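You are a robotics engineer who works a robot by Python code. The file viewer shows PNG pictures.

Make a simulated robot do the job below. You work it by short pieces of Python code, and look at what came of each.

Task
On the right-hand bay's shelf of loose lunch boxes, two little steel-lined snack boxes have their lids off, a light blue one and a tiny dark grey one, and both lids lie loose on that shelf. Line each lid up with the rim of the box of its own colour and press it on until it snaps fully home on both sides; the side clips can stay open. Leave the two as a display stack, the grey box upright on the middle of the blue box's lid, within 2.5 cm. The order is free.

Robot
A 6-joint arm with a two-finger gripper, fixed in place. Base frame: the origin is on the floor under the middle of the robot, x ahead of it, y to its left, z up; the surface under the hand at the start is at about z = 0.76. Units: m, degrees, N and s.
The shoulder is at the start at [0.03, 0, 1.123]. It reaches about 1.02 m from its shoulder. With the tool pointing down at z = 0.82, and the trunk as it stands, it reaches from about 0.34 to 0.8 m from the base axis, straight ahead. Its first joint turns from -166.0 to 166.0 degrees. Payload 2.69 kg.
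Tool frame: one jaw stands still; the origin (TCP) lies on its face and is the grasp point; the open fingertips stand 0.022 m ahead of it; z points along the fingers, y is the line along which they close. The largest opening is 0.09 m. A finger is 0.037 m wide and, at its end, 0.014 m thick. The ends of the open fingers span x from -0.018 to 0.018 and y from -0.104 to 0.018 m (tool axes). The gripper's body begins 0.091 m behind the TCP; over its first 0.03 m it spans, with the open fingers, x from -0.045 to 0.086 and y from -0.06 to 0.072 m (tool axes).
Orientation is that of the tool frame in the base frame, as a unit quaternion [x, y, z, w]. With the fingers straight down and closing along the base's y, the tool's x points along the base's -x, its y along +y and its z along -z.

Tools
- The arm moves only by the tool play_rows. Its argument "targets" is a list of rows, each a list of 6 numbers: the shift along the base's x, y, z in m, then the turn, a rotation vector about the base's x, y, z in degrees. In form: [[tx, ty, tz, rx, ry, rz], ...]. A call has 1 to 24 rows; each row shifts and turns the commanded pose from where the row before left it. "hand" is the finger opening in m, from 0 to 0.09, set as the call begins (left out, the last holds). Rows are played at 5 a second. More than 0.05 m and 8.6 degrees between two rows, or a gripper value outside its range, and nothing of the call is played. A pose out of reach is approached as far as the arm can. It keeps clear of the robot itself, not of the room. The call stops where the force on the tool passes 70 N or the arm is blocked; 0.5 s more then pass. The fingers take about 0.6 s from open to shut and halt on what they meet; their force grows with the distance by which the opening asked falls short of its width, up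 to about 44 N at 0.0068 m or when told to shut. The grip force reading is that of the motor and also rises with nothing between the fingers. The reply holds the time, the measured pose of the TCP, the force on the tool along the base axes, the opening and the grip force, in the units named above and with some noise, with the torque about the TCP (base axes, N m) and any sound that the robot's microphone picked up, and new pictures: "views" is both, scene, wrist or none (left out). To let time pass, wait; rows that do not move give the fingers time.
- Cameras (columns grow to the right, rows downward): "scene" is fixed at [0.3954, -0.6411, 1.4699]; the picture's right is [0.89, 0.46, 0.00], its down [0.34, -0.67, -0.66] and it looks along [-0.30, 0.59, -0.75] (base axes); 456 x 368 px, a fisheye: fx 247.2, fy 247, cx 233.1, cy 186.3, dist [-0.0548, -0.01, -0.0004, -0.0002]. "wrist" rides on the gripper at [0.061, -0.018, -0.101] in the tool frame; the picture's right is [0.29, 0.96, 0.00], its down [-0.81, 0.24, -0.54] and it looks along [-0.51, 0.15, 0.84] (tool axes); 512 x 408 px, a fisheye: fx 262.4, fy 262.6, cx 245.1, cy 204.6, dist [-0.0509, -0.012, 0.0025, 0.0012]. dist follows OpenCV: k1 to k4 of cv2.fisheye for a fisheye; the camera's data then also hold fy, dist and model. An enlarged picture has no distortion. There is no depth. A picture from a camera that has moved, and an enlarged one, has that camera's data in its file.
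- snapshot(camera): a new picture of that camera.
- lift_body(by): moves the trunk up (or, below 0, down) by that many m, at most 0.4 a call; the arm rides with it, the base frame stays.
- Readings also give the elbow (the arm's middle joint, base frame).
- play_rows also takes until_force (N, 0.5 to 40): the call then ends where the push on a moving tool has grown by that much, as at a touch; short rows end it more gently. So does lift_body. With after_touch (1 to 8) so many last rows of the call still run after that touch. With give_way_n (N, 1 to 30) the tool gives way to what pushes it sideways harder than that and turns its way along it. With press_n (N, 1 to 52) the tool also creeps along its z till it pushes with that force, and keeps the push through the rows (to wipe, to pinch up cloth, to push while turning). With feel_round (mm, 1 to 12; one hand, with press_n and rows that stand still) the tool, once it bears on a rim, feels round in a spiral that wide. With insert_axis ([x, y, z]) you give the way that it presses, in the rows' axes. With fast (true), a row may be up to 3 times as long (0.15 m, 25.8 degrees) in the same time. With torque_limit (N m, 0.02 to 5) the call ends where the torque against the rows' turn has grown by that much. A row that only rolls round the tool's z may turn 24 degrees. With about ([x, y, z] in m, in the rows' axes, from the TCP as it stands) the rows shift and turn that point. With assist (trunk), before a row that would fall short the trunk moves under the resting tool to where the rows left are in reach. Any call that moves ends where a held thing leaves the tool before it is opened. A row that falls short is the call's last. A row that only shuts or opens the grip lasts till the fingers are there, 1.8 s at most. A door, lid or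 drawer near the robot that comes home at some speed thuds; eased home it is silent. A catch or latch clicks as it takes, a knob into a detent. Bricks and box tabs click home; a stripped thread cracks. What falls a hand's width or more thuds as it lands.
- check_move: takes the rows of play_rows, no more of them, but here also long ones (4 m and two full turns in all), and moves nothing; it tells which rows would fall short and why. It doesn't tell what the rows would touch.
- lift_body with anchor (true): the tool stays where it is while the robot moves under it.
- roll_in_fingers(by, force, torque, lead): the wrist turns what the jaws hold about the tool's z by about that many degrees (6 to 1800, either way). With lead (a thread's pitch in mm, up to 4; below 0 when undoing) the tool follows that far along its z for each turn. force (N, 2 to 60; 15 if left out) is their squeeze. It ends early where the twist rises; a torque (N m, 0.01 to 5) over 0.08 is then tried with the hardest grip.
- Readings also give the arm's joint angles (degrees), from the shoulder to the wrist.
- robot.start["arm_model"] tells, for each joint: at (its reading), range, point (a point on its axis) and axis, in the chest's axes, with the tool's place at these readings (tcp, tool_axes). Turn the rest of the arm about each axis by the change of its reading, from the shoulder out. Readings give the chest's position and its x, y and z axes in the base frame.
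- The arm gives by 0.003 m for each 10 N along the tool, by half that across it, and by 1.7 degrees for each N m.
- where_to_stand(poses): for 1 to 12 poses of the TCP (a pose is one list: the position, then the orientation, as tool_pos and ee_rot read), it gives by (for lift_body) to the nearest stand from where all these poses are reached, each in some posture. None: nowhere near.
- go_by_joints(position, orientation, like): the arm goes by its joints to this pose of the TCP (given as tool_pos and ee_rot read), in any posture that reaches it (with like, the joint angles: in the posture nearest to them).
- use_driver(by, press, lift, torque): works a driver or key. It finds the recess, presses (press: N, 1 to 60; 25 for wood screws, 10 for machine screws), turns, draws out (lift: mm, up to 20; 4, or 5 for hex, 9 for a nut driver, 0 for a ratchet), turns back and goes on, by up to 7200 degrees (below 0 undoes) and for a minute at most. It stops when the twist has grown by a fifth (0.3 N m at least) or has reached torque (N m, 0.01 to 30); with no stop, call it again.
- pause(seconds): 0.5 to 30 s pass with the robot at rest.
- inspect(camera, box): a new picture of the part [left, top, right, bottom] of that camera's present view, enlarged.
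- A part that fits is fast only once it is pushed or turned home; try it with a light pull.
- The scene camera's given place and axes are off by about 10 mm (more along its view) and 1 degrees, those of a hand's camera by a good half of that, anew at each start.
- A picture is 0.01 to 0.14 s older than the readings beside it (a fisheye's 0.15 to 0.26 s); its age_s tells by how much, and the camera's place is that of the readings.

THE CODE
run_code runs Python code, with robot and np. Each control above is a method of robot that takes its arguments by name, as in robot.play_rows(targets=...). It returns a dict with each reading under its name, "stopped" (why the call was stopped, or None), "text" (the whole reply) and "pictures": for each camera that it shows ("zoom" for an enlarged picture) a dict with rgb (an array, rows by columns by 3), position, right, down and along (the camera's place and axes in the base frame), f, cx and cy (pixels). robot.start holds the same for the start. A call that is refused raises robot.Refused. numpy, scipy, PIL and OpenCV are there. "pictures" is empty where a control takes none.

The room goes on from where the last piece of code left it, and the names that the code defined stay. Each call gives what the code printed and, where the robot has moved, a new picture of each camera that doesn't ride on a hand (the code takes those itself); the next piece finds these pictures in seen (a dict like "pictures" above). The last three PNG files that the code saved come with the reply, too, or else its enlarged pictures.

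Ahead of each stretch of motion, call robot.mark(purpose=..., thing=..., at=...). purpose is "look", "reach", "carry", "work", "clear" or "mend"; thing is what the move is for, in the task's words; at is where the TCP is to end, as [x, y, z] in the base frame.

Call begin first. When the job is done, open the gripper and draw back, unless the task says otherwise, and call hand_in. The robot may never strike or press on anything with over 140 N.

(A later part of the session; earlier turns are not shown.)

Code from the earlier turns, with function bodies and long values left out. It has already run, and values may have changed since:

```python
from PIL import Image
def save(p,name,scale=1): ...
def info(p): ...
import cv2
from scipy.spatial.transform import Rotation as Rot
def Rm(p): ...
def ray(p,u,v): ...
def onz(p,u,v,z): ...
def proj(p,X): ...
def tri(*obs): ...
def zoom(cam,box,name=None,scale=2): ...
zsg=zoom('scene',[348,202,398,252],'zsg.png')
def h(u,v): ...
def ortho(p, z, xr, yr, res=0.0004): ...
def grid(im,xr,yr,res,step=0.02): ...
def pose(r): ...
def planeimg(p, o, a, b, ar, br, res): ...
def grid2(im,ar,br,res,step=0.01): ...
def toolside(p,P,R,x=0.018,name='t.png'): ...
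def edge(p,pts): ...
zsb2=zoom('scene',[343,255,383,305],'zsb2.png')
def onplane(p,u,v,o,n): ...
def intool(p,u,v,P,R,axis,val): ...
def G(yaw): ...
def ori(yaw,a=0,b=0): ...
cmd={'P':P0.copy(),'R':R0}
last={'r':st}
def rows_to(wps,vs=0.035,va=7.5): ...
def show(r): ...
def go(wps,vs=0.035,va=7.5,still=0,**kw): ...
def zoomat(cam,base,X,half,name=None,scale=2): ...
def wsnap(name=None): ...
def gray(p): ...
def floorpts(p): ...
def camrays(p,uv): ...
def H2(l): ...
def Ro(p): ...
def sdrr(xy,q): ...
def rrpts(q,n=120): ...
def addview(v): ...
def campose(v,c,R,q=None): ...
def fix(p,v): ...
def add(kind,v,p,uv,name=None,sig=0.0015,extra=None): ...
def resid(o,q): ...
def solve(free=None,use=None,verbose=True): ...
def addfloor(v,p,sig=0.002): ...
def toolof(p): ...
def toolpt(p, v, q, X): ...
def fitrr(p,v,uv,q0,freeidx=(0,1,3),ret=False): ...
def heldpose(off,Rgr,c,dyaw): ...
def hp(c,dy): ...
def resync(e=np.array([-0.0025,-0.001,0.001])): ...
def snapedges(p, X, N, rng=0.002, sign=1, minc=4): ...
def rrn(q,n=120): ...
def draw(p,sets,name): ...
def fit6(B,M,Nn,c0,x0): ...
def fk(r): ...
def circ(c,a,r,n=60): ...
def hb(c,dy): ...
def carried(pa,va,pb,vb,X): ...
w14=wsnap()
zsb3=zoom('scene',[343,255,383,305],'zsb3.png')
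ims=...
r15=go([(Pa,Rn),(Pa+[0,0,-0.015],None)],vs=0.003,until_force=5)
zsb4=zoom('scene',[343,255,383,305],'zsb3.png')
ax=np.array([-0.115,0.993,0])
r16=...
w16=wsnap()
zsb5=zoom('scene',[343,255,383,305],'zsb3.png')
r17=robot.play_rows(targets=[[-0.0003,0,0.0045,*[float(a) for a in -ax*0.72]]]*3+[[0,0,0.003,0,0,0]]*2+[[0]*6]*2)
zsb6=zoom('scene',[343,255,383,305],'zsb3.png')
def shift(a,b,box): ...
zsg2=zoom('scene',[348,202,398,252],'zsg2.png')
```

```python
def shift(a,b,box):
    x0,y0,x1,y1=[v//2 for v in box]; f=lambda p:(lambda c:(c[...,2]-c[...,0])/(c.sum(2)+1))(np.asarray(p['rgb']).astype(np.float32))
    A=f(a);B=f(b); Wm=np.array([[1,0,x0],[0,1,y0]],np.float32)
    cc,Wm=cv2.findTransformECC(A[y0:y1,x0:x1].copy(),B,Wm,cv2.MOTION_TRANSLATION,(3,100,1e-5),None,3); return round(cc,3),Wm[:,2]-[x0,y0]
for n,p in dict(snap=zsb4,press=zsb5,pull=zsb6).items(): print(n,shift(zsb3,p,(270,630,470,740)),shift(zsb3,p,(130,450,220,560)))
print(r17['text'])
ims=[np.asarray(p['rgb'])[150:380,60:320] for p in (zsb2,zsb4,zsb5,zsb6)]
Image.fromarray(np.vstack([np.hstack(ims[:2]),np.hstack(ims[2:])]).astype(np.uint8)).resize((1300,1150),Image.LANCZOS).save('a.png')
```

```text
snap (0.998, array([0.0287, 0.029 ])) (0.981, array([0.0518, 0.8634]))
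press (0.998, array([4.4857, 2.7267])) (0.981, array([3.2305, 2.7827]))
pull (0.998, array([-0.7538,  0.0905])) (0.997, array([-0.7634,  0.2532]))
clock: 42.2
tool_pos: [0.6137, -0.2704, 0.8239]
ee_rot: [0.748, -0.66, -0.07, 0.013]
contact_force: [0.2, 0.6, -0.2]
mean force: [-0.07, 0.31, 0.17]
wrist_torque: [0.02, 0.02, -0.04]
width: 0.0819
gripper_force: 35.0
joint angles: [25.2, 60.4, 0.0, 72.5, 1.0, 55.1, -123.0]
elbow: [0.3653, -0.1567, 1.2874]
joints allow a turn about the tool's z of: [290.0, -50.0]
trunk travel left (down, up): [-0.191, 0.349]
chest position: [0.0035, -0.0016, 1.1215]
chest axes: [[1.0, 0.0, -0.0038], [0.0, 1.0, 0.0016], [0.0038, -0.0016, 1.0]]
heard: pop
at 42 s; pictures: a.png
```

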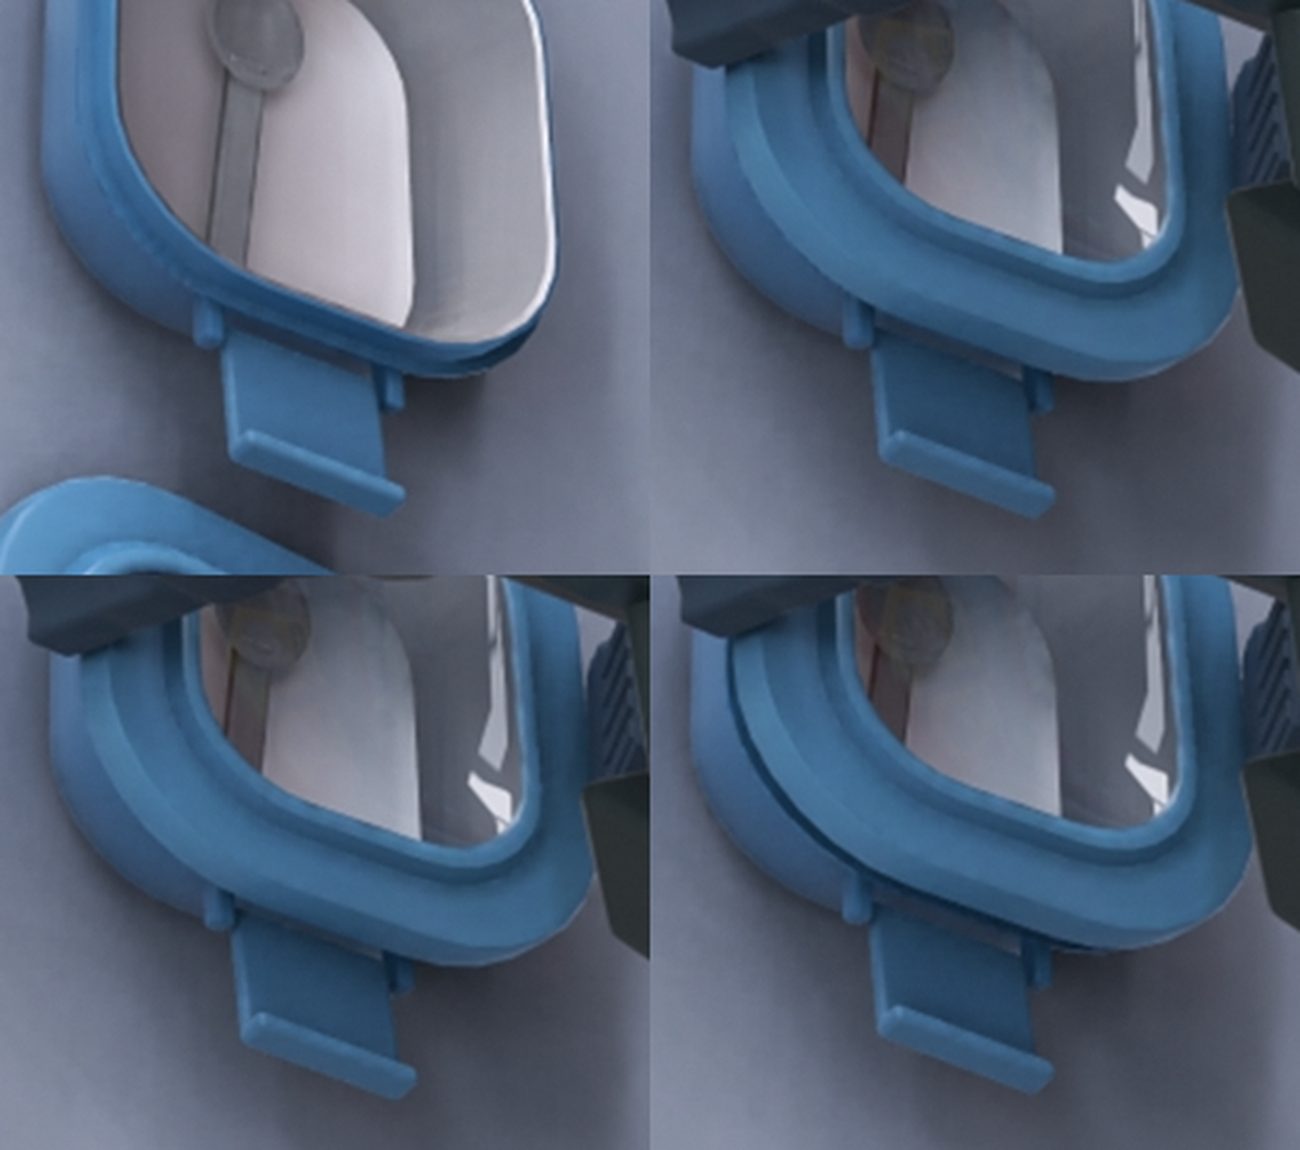

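```python
robot.mark(purpose='work',thing='light blue lid',at=[0.614,-0.270,0.816])
Pq=cmd['P'].copy()
r=go([(Pq+[-0.0002,0.0004,0.013],None)],vs=0.007)
r18=go([(Pq+[-0.0002,0.0004,0.006],None),(Pq+[-0.0002,0.0004,-0.0105],None)],vs=0.002,until_force=7)
resync(np.array([-0.0035,0,0.0003]))
z18l=zoom('wrist',[45,60,295,280],'z15l.png')
```

```text
{'stopped': None, 'clock': 43.0, 'tool_pos': [0.6132, -0.2688, 0.8358], 'contact_force': [0.4, 0.3, -0.9], 'wrist_torque': [-0.05, 0.0, -0.01], 'width': 0.0819, 'gripper_force': 35.5, 'joint angles': [25.1, 58.9, 0.0, 73.4, 1.0, 55.7, -122.9]}
  | joints allow a turn about the tool's z of: [290.0, -50.0]
  err mm [-3.9681  2.0212 -0.6172] deg [ 0.0286 -0.0512  0.1649] wrist [ 0.6422 -0.2862  1.0714]
{'stopped': "stopped in row 13: the force on the tool changed by as much as was asked; the commanded pose now lies on the row's line, as far along as the tool got", 'clock': 46.4, 'tool_pos': [0.6144, -0.2696, 0.8165], 'contact_force': [0.6, -0.2, 2.8], 'wrist_torque': [-0.05, -0.02, 0.02], 'width': 0.0819, 'gripper_force': 35.5, 'joint angles': [25.1, 60.9, 0.0, 72.5, 1.2, 54.3, -123.1]}
  | joints allow a turn about the tool's z of: [290.0, -50.0]
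  | stopped in row 13: the force on the tool changed by as much as was asked; the commanded pose now lies on the row's line, as far along as the tool got
  err mm [-2.7681  1.2212  3.5828] deg [ 0.1241 -0.2883  0.1504] wrist [ 0.6424 -0.2874  1.0522]
tool [ 0.6142 -0.2697  0.8165]
at 46 s; pictures: scene, z15l.png
```

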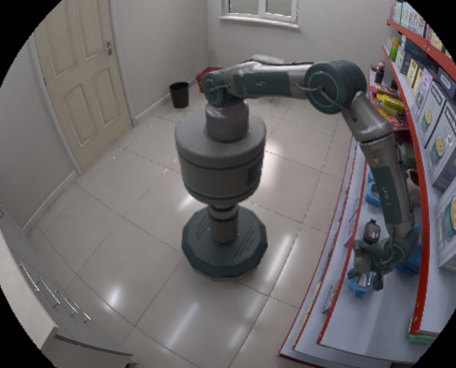

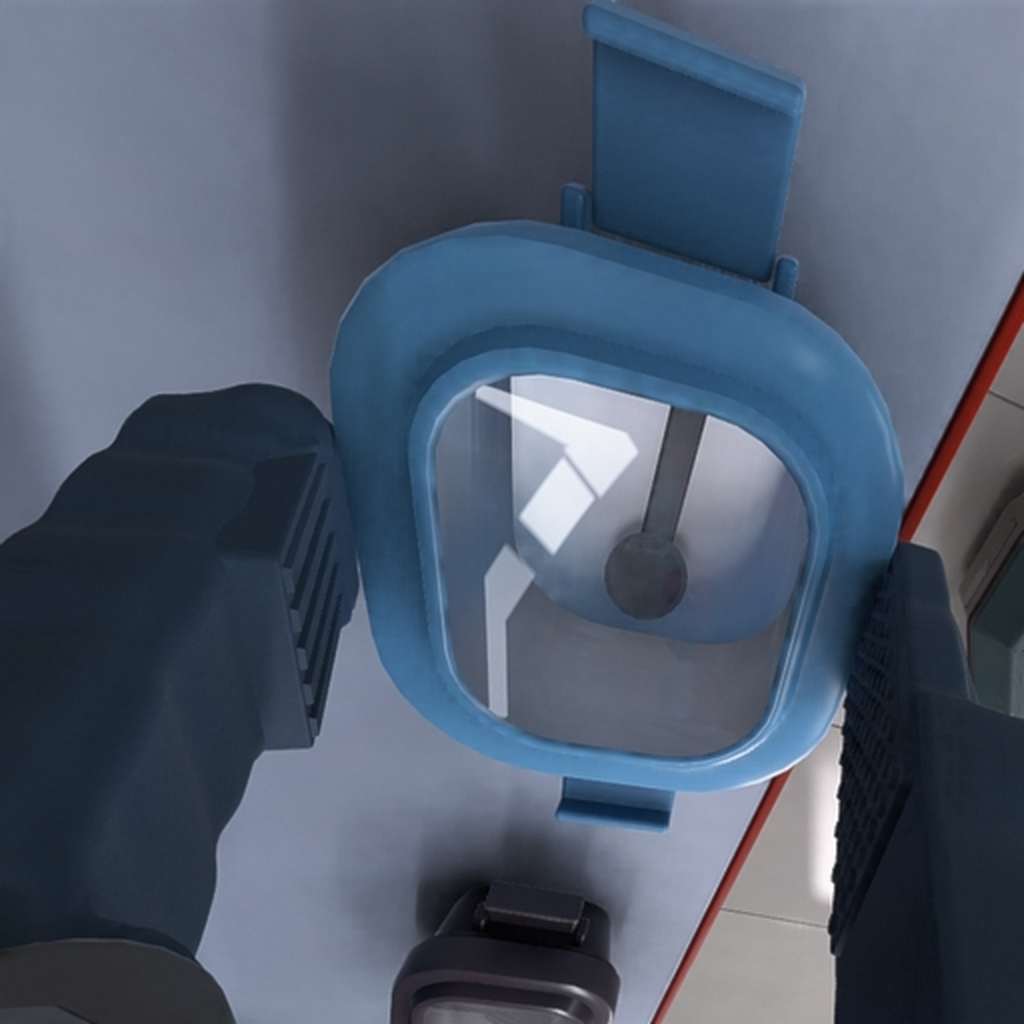

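```python
r19=robot.play_rows(targets=[[-0.0004,0,0,*[float(a) for a in ax*0.42]]]*6+[[0]*6]*4,press_n=38,insert_axis=[0,0,-1],about=[0,0,-0.014])
cmd['R']=Rot.from_rotvec(ax*2.52,degrees=True)*cmd['R']; last['r']=r19; show(r19)
w19=wsnap(); print(toolof(w19)[0],(toolof(w19)[1]*toolof(w14)[1].inv()).as_rotvec(degrees=True))
z19l=zoom('wrist',[45,60,295,280],'z15l.png')
zsb7=zoom('scene',[343,255,383,305],'zsb3.png')
```

```text
{'stopped': None, 'clock': 48.5, 'tool_pos': [0.6143, -0.2696, 0.8161], 'contact_force': [-4.7, 4.2, 38.1], 'wrist_torque': [0.15, -1.25, 0.25], 'width': 0.0819, 'gripper_force': 35.3, 'joint angles': [25.0, 61.8, 0.0, 71.3, 0.9, 54.8, -122.8]}
  | mean force: [-4.91, 3.45, 37.82]
  | joints allow a turn about the tool's z of: [290.0, -50.0]
  | heard: snap
  err mm [-3.4262  0.0524 -0.0957] deg [ 0.1706 -2.7243  0.1712] wrist [ 0.6426 -0.2863  1.0518]
cam in tool [ 0.0618 -0.0176 -0.1014] [-0.5132  0.1542  0.8442]
[ 0.6139 -0.2702  0.8161] [-0.4114 -0.376   0.8177]
at 49 s; pictures: scene, z15l.png, zsb3.png
```

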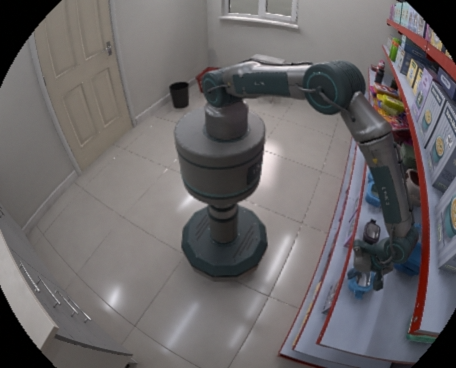

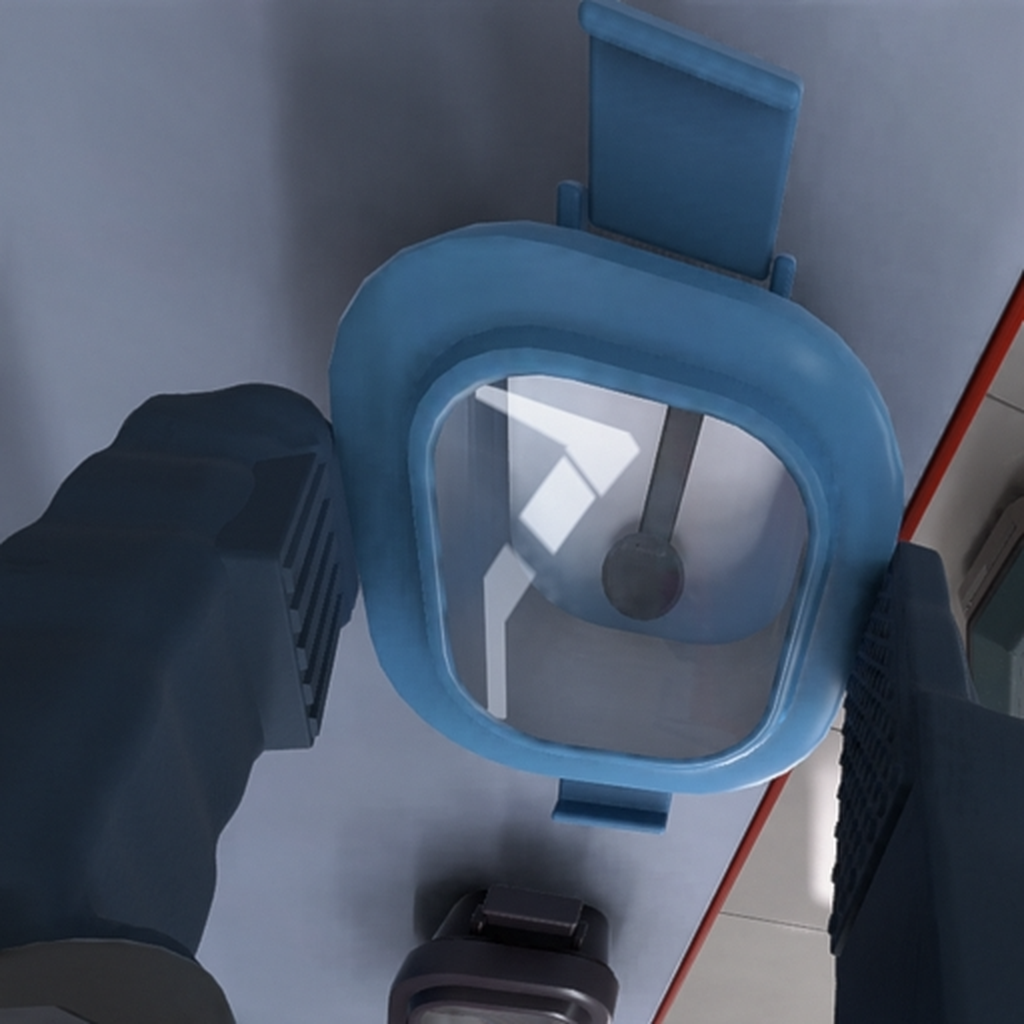

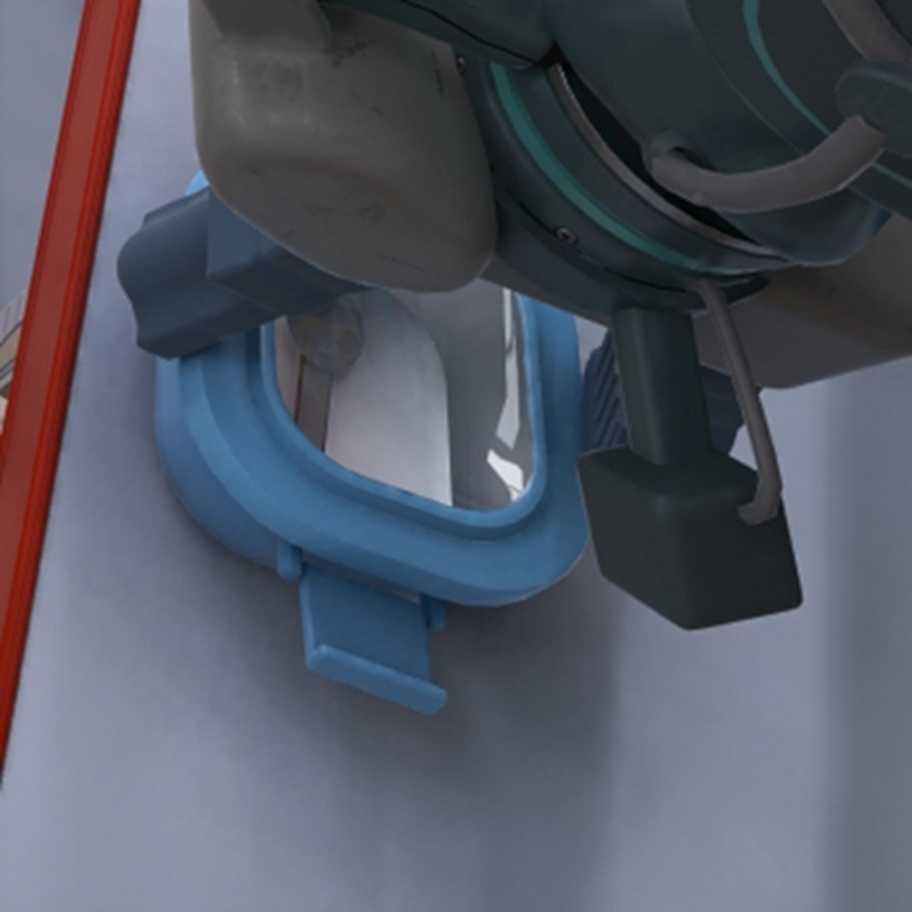

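```python
robot.mark(purpose='work',thing='light blue lid',at=[0.614,-0.270,0.822])
r20=robot.play_rows(targets=[[0.0004,0,0.004,*[float(a) for a in -ax*0.63]]]*4+[[0,0,0.0027,0,0,0]]*2+[[0]*6]*3)
cmd['R']=Rot.from_rotvec(-ax*2.52,degrees=True)*cmd['R']; last['r']=r20; resync(np.array([-0.0035,0,0.0003])); show(r20)
w20=wsnap(); z20l=zoom('wrist',[45,60,295,280],'z15l.png'); zsb8=zoom('scene',[343,255,383,305],'zsb3.png')
print(shift(zsb7,zsb8,(270,630,470,740)))
```

```text
tool [ 0.6137 -0.2699  0.8214]
{'stopped': None, 'clock': 50.4, 'tool_pos': [0.6138, -0.2693, 0.8207], 'contact_force': [-0.4, -0.9, -0.6], 'wrist_torque': [0.0, 0.02, -0.01], 'width': 0.0819, 'gripper_force': 35.2, 'joint angles': [25.2, 60.6, 0.0, 72.5, 1.3, 55.0, -123.2]}
  | mean force: [-0.23, 0.04, -0.08]
  | joints allow a turn about the tool's z of: [290.0, -50.0]
  | heard: pop
  err mm [-3.3696  0.5702 -0.4251] deg [ 0.3318  0.1363 -0.009 ] wrist [ 0.6435 -0.288   1.0561]
cam in tool [ 0.0622 -0.0176 -0.1028] [-0.5135  0.1549  0.844 ]
(0.999, array([-3.7693, -2.1071]))
at 50 s; pictures: scene, z15l.png, zsb3.png
```

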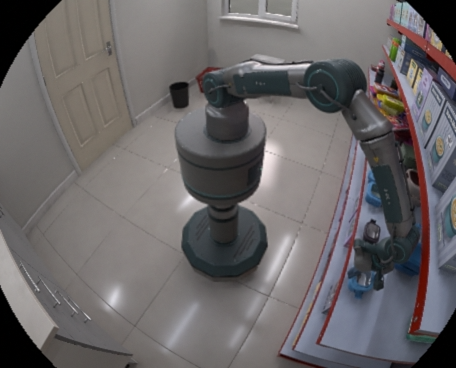

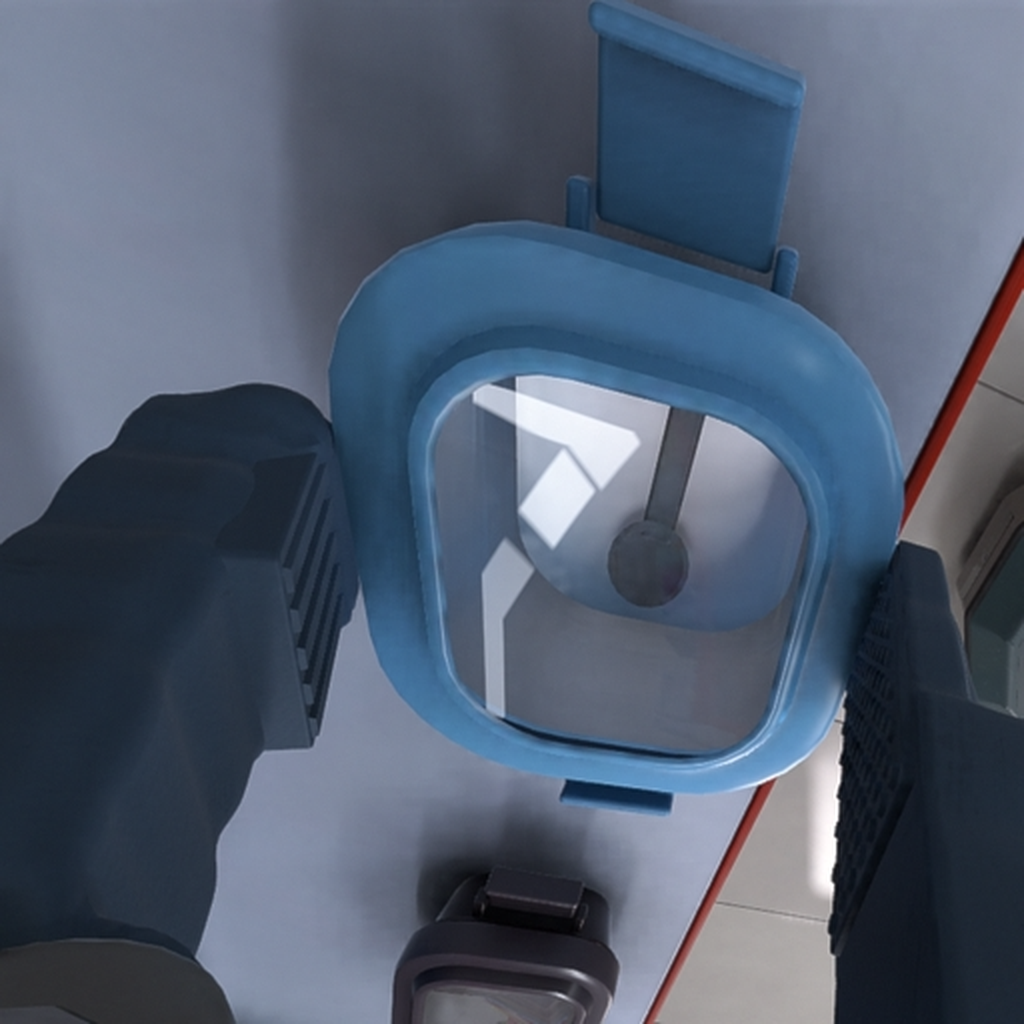

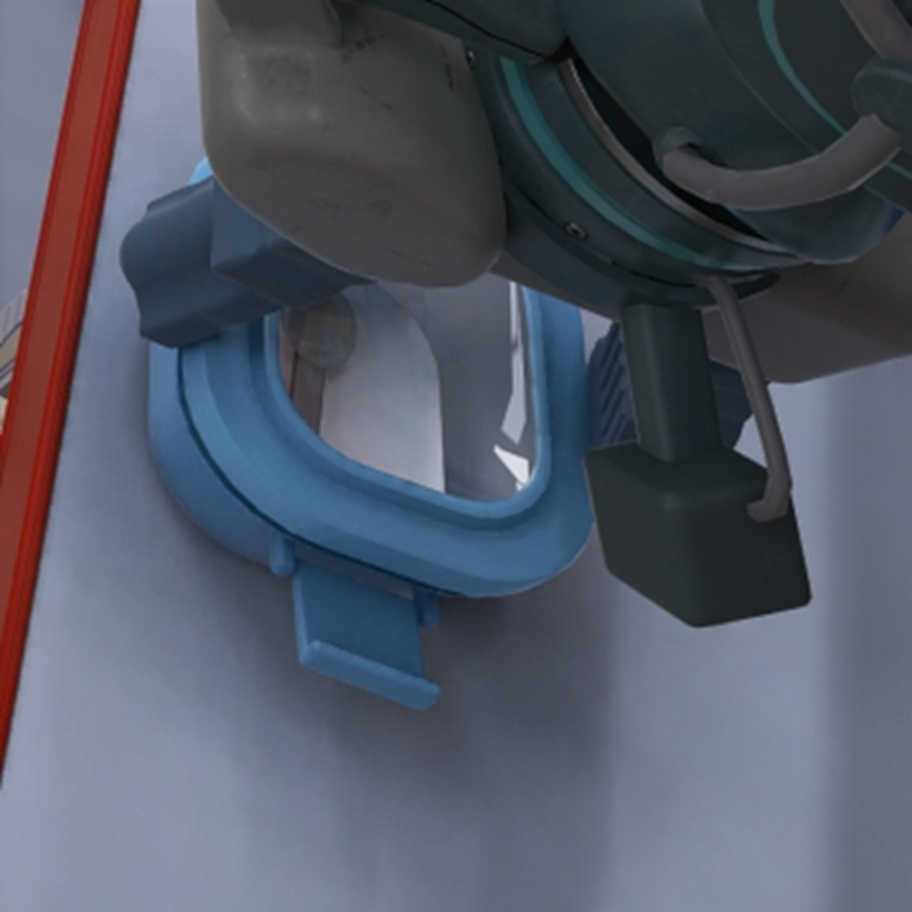

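```python
print(shift(zsb3,zsb8,(270,630,470,740)))
robot.mark(purpose='work',thing='light blue lid',at=[0.614,-0.270,0.816])
Pq=cmd['P'].copy()
r21=go([(Pq+[-0.0002,0,0.007],None),(Pq+[-0.0004,0,0.014],None)]+[(Pq+[-0.0004,0,z],None) for z in (0.010,0.006,0.003,0.0,-0.002,-0.004,-0.005,-0.006)],still=3)
print(toolof(wsnap())[0])
z21l=zoom('wrist',[45,60,295,280],'z15l.png'); zsb9=zoom('scene',[343,255,383,305]); print(shift(zsb8,zsb9,(270,630,470,740)))
```

```text
(0.998, array([-2.3118, -2.0154]))
{'stopped': None, 'clock': 53.1, 'tool_pos': [0.6147, -0.2711, 0.817], 'contact_force': [-0.2, 0.0, 6.2], 'wrist_torque': [-0.08, -0.1, 0.01], 'width': 0.0819, 'gripper_force': 35.8, 'joint angles': [25.2, 60.9, 0.0, 72.6, 1.2, 54.3, -123.1]}
  | mean force: [0.19, -0.42, 5.78]
  | joints allow a turn about the tool's z of: [290.0, -50.0]
  | heard: snap
  err mm [-2.0696 -1.2298  1.8749] deg [ 0.1128 -0.119   0.0812] wrist [ 0.6434 -0.2888  1.0526]
cam in tool [ 0.0592 -0.0156 -0.1016] [-0.5144  0.1545  0.8435]
[ 0.612  -0.2692  0.8178]
(0.999, array([ 1.057 , -0.0026]))
at 53 s; pictures: scene, z15l.png
```

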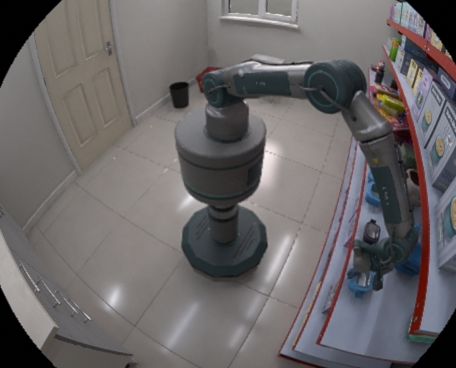

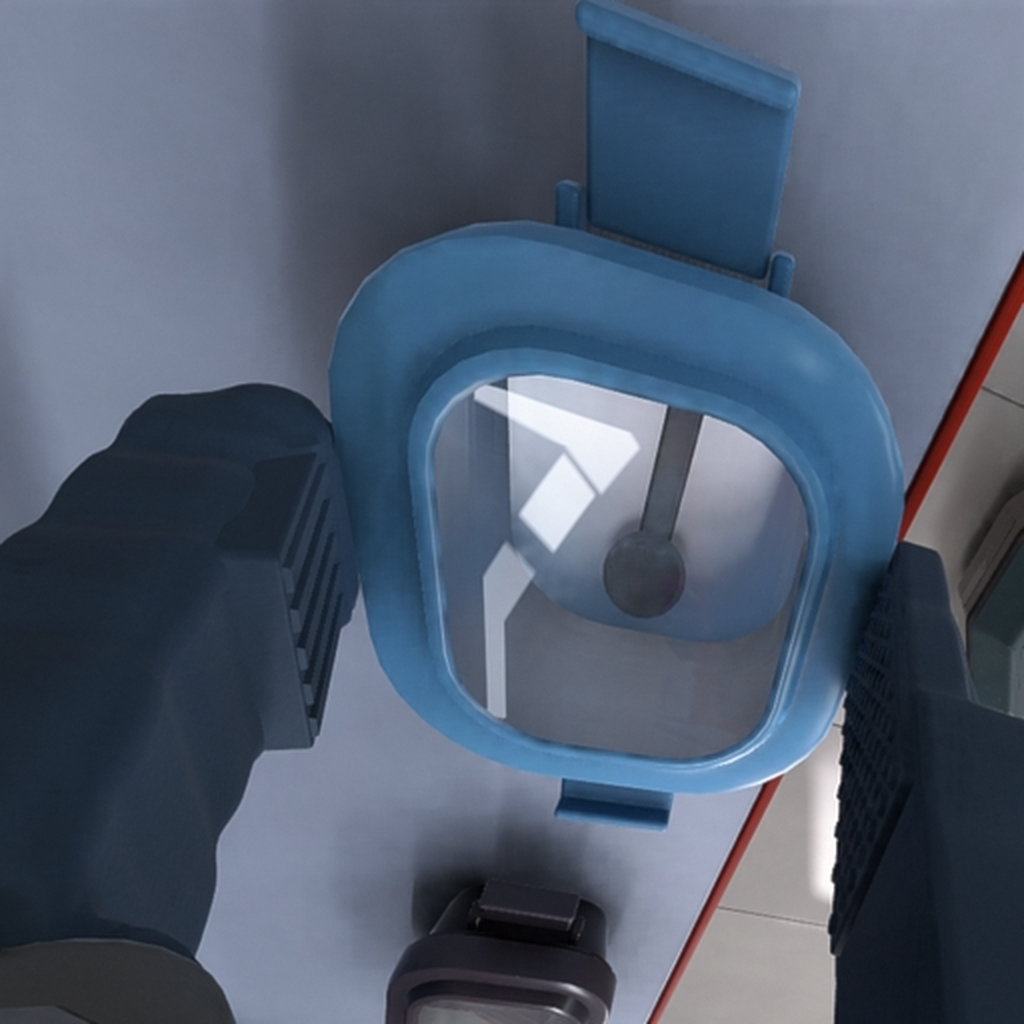

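```python
ay=np.array([0.993,0.115,0])
def rw(t=(0,0,0),w=(0,0,0)): return [float(x) for x in (*t,*w)]
rows=[rw((-0.0005,0,0),ax*0.6)]*6+[rw(w=ay*0.8)]*3+[rw()]+[rw(w=-ay*0.8)]*6+[rw()]+[rw(w=ay*0.8)]*3
r22=robot.play_rows(targets=rows,press_n=48,insert_axis=[0,0,-1],about=[0,0,-0.014])
cmd['R']=Rot.from_rotvec(ax*3.6,degrees=True)*cmd['R']; last['r']=r22; show(r22)
z22l=zoom('wrist',[45,60,295,280],'z22l.png')
dz=(r22['contact_force'][2]-3)/2420
r23=robot.play_rows(targets=[rw((0.0005,0,dz/6),-ax*0.6)]*6+[rw()]*2)
cmd['R']=Rot.from_rotvec(-ax*3.6,degrees=True)*cmd['R']; last['r']=r23; resync(np.array([-0.0035,0,0.0003])); show(r23)
z23l=zoom('wrist',[45,60,295,280],'z23l.png'); zsb10=zoom('scene',[343,255,383,305],'zsb3.png')
```

```text
{'stopped': None, 'clock': 57.6, 'tool_pos': [0.615, -0.2698, 0.8131], 'contact_force': [-6.9, 2.7, 48.5], 'wrist_torque': [-0.24, -1.76, 0.23], 'width': 0.0825, 'gripper_force': 38.6, 'joint angles': [24.7, 62.1, 0.0, 71.5, -0.2, 53.9, -121.7]}
  | joints allow a turn about the tool's z of: [290.0, -50.0]
  err mm [-1.7696  0.0702 -2.0251] deg [-0.8311 -3.8652  0.2752] wrist [ 0.643  -0.2819  1.0491]
tool [ 0.614  -0.2701  0.8124]
{'stopped': None, 'clock': 59.2, 'tool_pos': [0.614, -0.2706, 0.8137], 'contact_force': [-3.2, -1.2, 12.9], 'wrist_torque': [-0.43, -0.18, -0.13], 'width': 0.0825, 'gripper_force': 38.8, 'joint angles': [24.8, 61.4, 0.0, 72.6, 0.4, 53.3, -121.8]}
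  | mean force: [-3.74, -1.68, 12.55]
  | joints allow a turn about the tool's z of: [290.0, -50.0]
  err mm [-3.502  -0.4526  1.5747] deg [-0.871  -0.3358 -0.2004] wrist [ 0.6417 -0.2844  1.0497]
at 59 s; pictures: scene, z22l.png, z23l.png, zsb3.png
```

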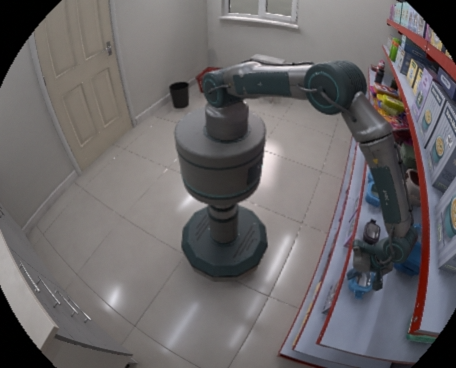

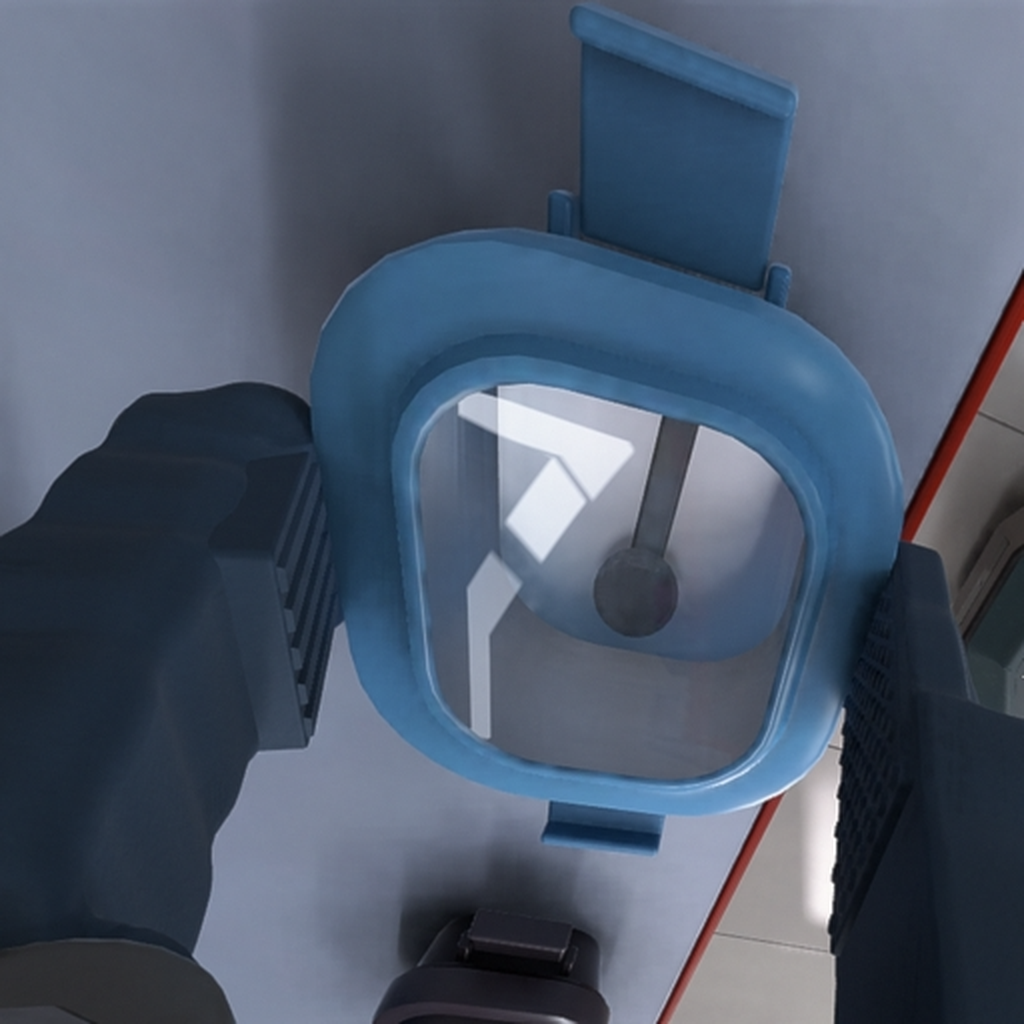

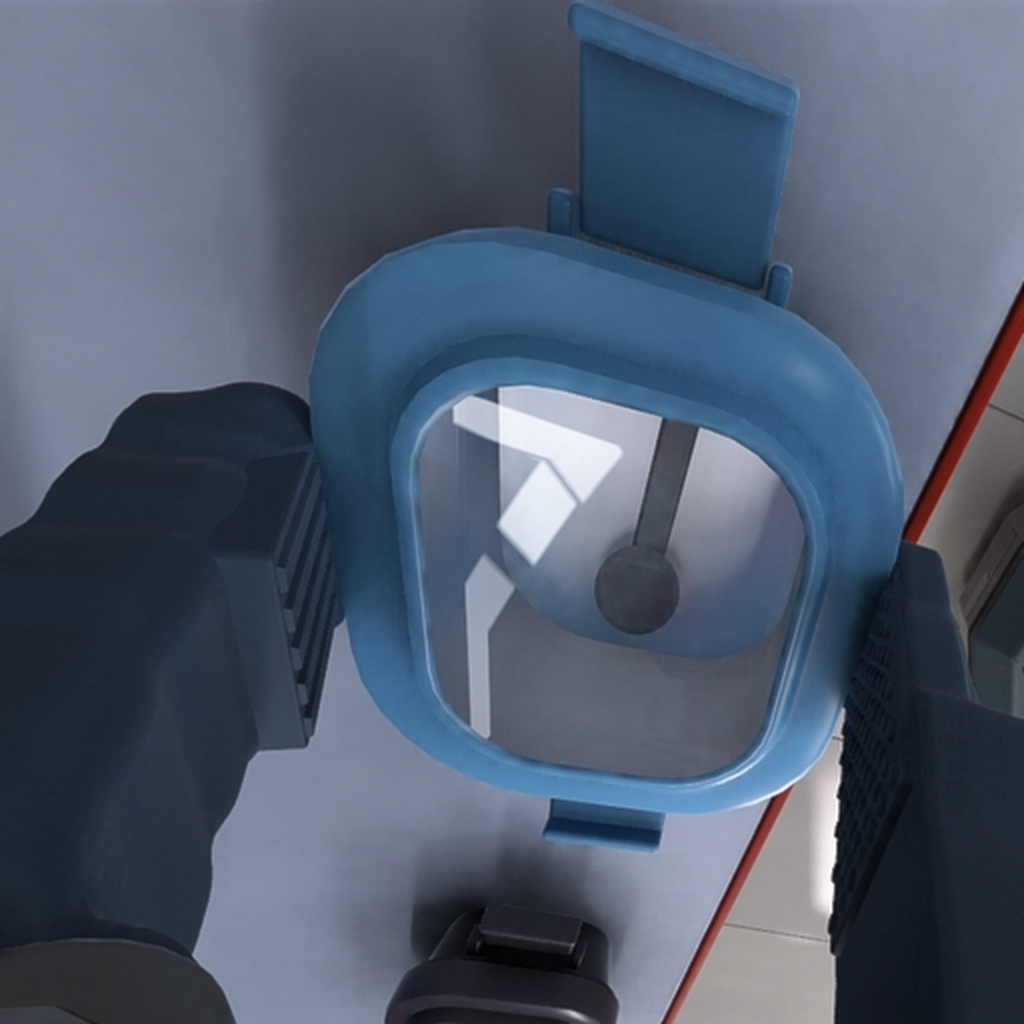

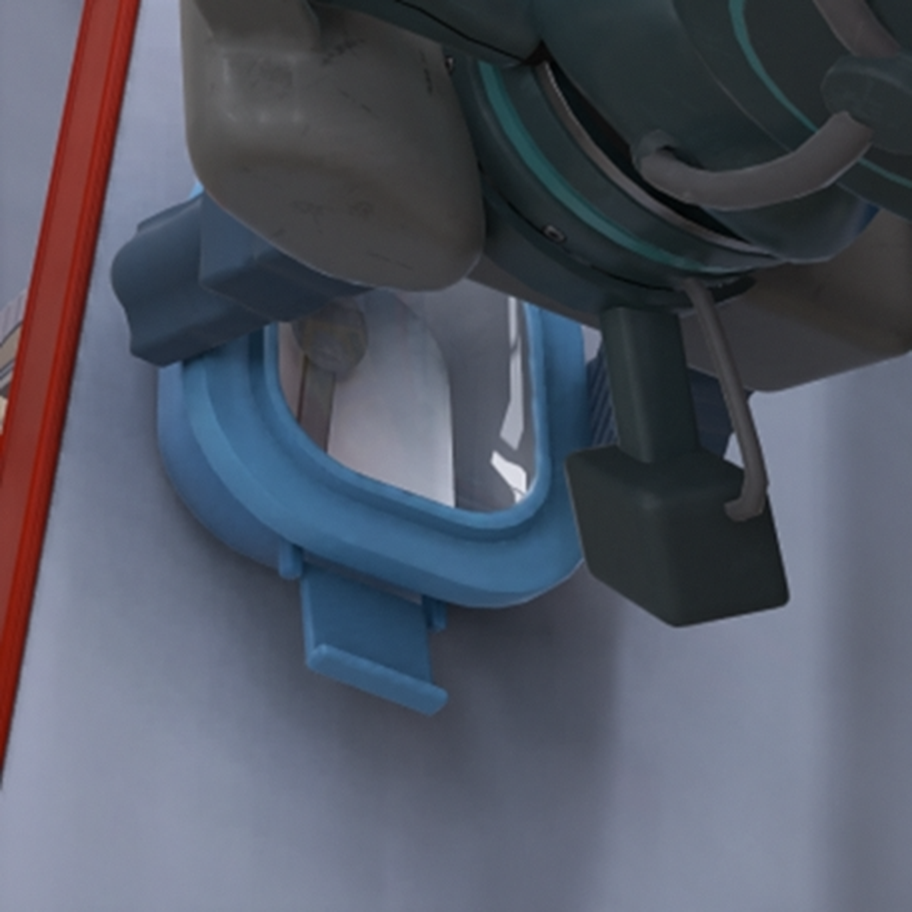

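```python
wv=np.array([-0.8,-0.3,-0.2])
r24=robot.play_rows(targets=[rw((-0.0003,-0.0001,0.0016),wv/3)]*3+[rw()]*3)
cmd['R']=Rot.from_rotvec(wv,degrees=True)*cmd['R']; last['r']=r24; resync(np.array([-0.0035,0,0.0003])); show(r24)
z24l=zoom('wrist',[45,60,295,280],'z23l.png'); zsb11=zoom('scene',[343,255,383,305])
if 'pop' not in r24['text']:
    r25=robot.play_rows(targets=[rw((0,0,0.0006))]*5+[rw()]*4); last['r']=r25; resync(np.array([-0.0035,0,0.0003])); show(r25)
    z25l=zoom('wrist',[45,60,295,280],'z25l.png'); zsb12=zoom('scene',[343,255,383,305],'zsb3.png'); print(shift(zsb11,zsb12,(270,630,470,740)),shift(z24l,z25l,(520,810,700,880)))
```

```text
tool [ 0.6135 -0.2684  0.8127]
{'stopped': None, 'clock': 60.5, 'tool_pos': [0.6131, -0.2672, 0.8122], 'contact_force': [0.4, 1.1, 0.9], 'wrist_torque': [-0.07, -0.03, 0.04], 'width': 0.0825, 'gripper_force': 38.4, 'joint angles': [24.8, 60.9, 0.0, 73.5, 0.3, 52.8, -121.9]}
  | mean force: [0.53, 0.61, 1.28]
  | joints allow a turn about the tool's z of: [290.0, -50.0]
  err mm [-3.8664  1.1613 -0.1842] deg [-0.0524 -0.2025  0.1557] wrist [ 0.6402 -0.281   1.0482]
tool [ 0.6128 -0.2691  0.8149]
{'stopped': None, 'clock': 62.4, 'tool_pos': [0.613, -0.2686, 0.8144], 'contact_force': [-0.6, -0.1, -0.4], 'wrist_torque': [-0.01, 0.02, -0.02], 'width': 0.0825, 'gripper_force': 38.8, 'joint angles': [24.9, 60.6, 0.0, 73.7, 0.4, 53.0, -122.0]}
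  | mean force: [0.0, 0.02, -0.19]
  | joints allow a turn about the tool's z of: [290.0, -50.0]
  | heard: pop
  err mm [-3.2944  0.4667 -0.238 ] deg [ 0.0976 -0.0243  0.076 ] wrist [ 0.6408 -0.2831  1.0503]
(0.999, array([-2.1524,  0.3146])) (0.979, array([ 1.2481, -4.8809]))
at 62 s; pictures: scene, z23l.png, z25l.png, zsb3.png
```

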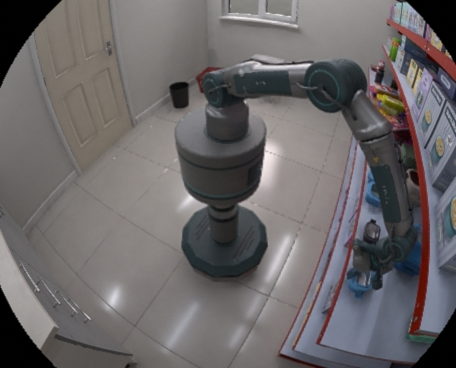

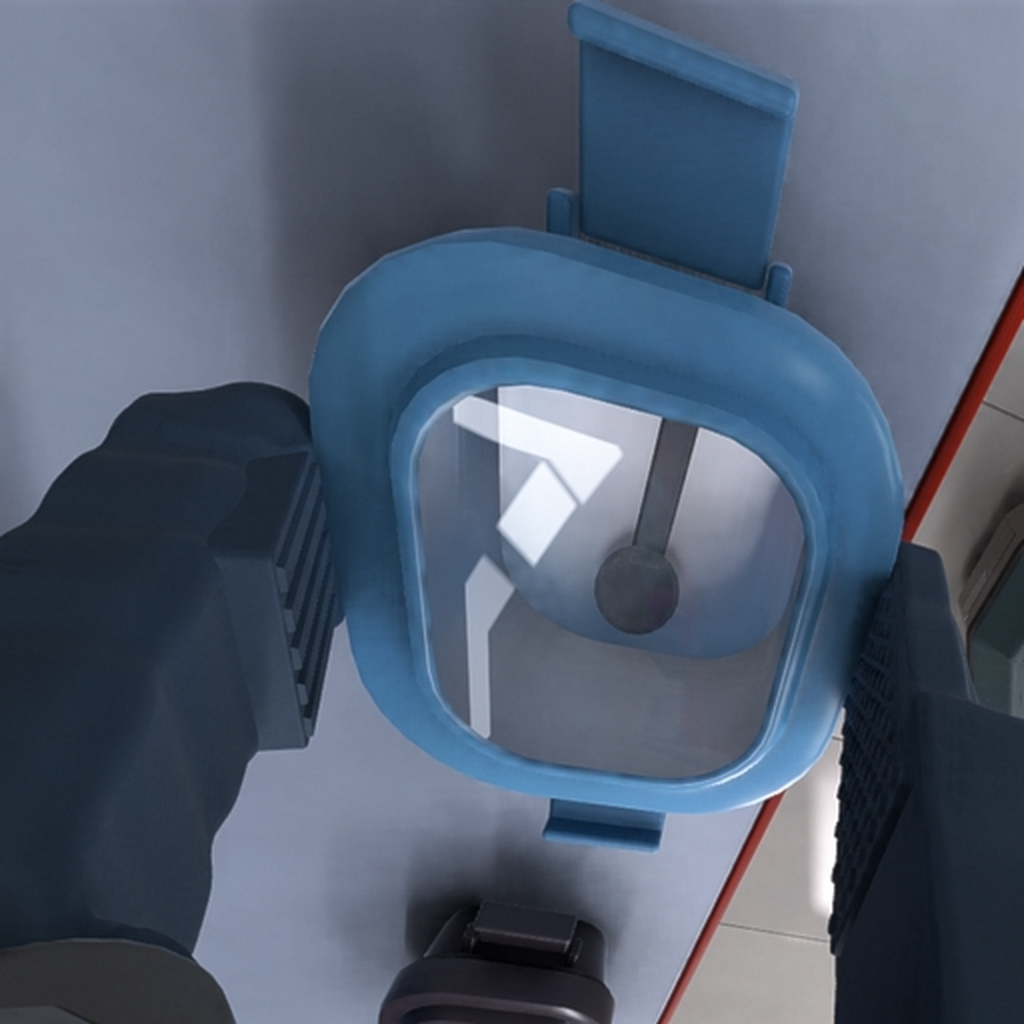

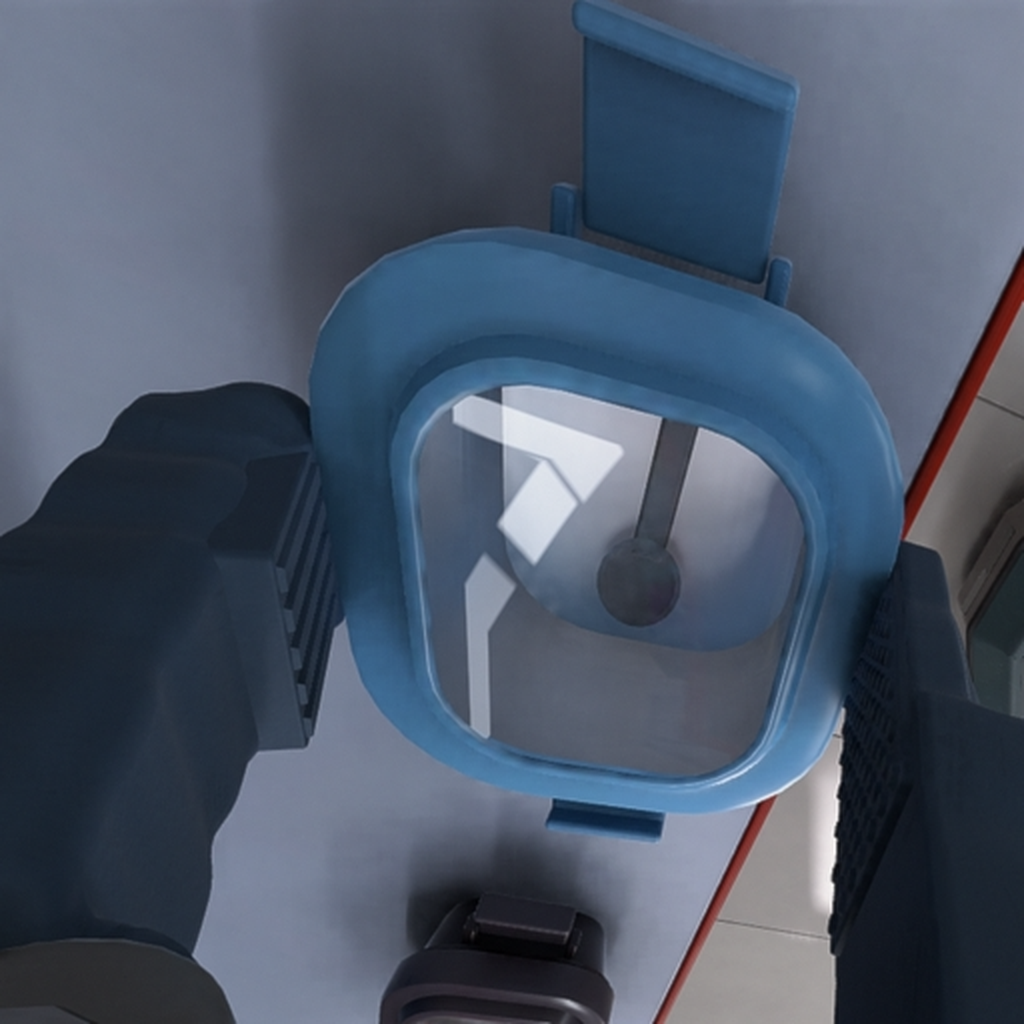

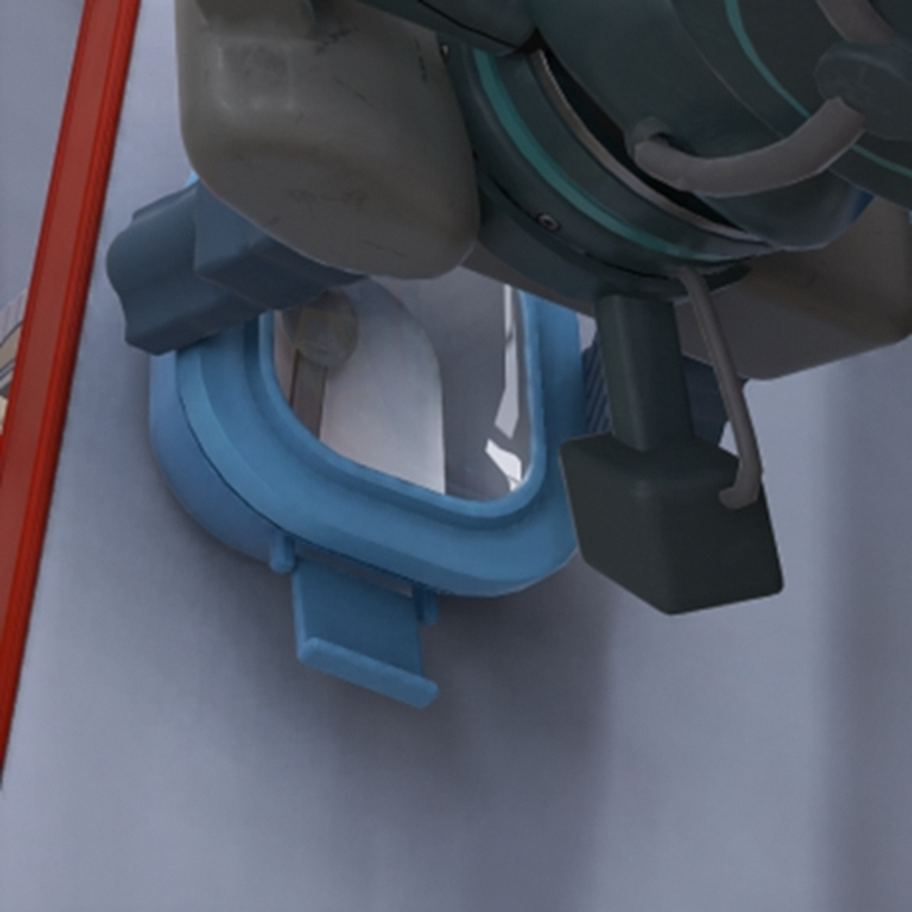

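```python
robot.mark(purpose='work',thing='light blue lid',at=[0.613,-0.269,0.812])
Pq=cmd['P'].copy(); Rq=cmd['R']
r26=go([(Pq+[0,0,-0.002],None),(Pq+[0,0,-0.004],None),(Pq+[0,0,-0.011],Rot.from_rotvec(ax*1.3,degrees=True)*Rq)],vs=0.0021,still=3)
z26l=zoom('wrist',[45,60,295,280],'z25l.png'); print(shift(z24l,z26l,(520,810,700,880)),shift(z24l,z26l,(540,10,830,180)))
```

```text
{'stopped': None, 'clock': 64.3, 'tool_pos': [0.6124, -0.2701, 0.8133], 'contact_force': [-4.8, 3.3, 18.3], 'wrist_torque': [0.08, -0.58, 0.12], 'width': 0.0825, 'gripper_force': 39.0, 'joint angles': [24.9, 61.4, 0.0, 72.6, 0.4, 53.4, -122.2]}
  | mean force: [-5.35, 2.98, 18.04]
  | joints allow a turn about the tool's z of: [290.0, -50.0]
  | heard: snap
  err mm [-3.8944 -1.0333  9.662 ] deg [ 0.1764 -1.2515  0.3201] wrist [ 0.6405 -0.2842  1.0492]
(0.999, array([ 0.2406, -0.2345])) (0.999, array([-0.0223, -0.0285]))
at 64 s; pictures: scene, z25l.png
```

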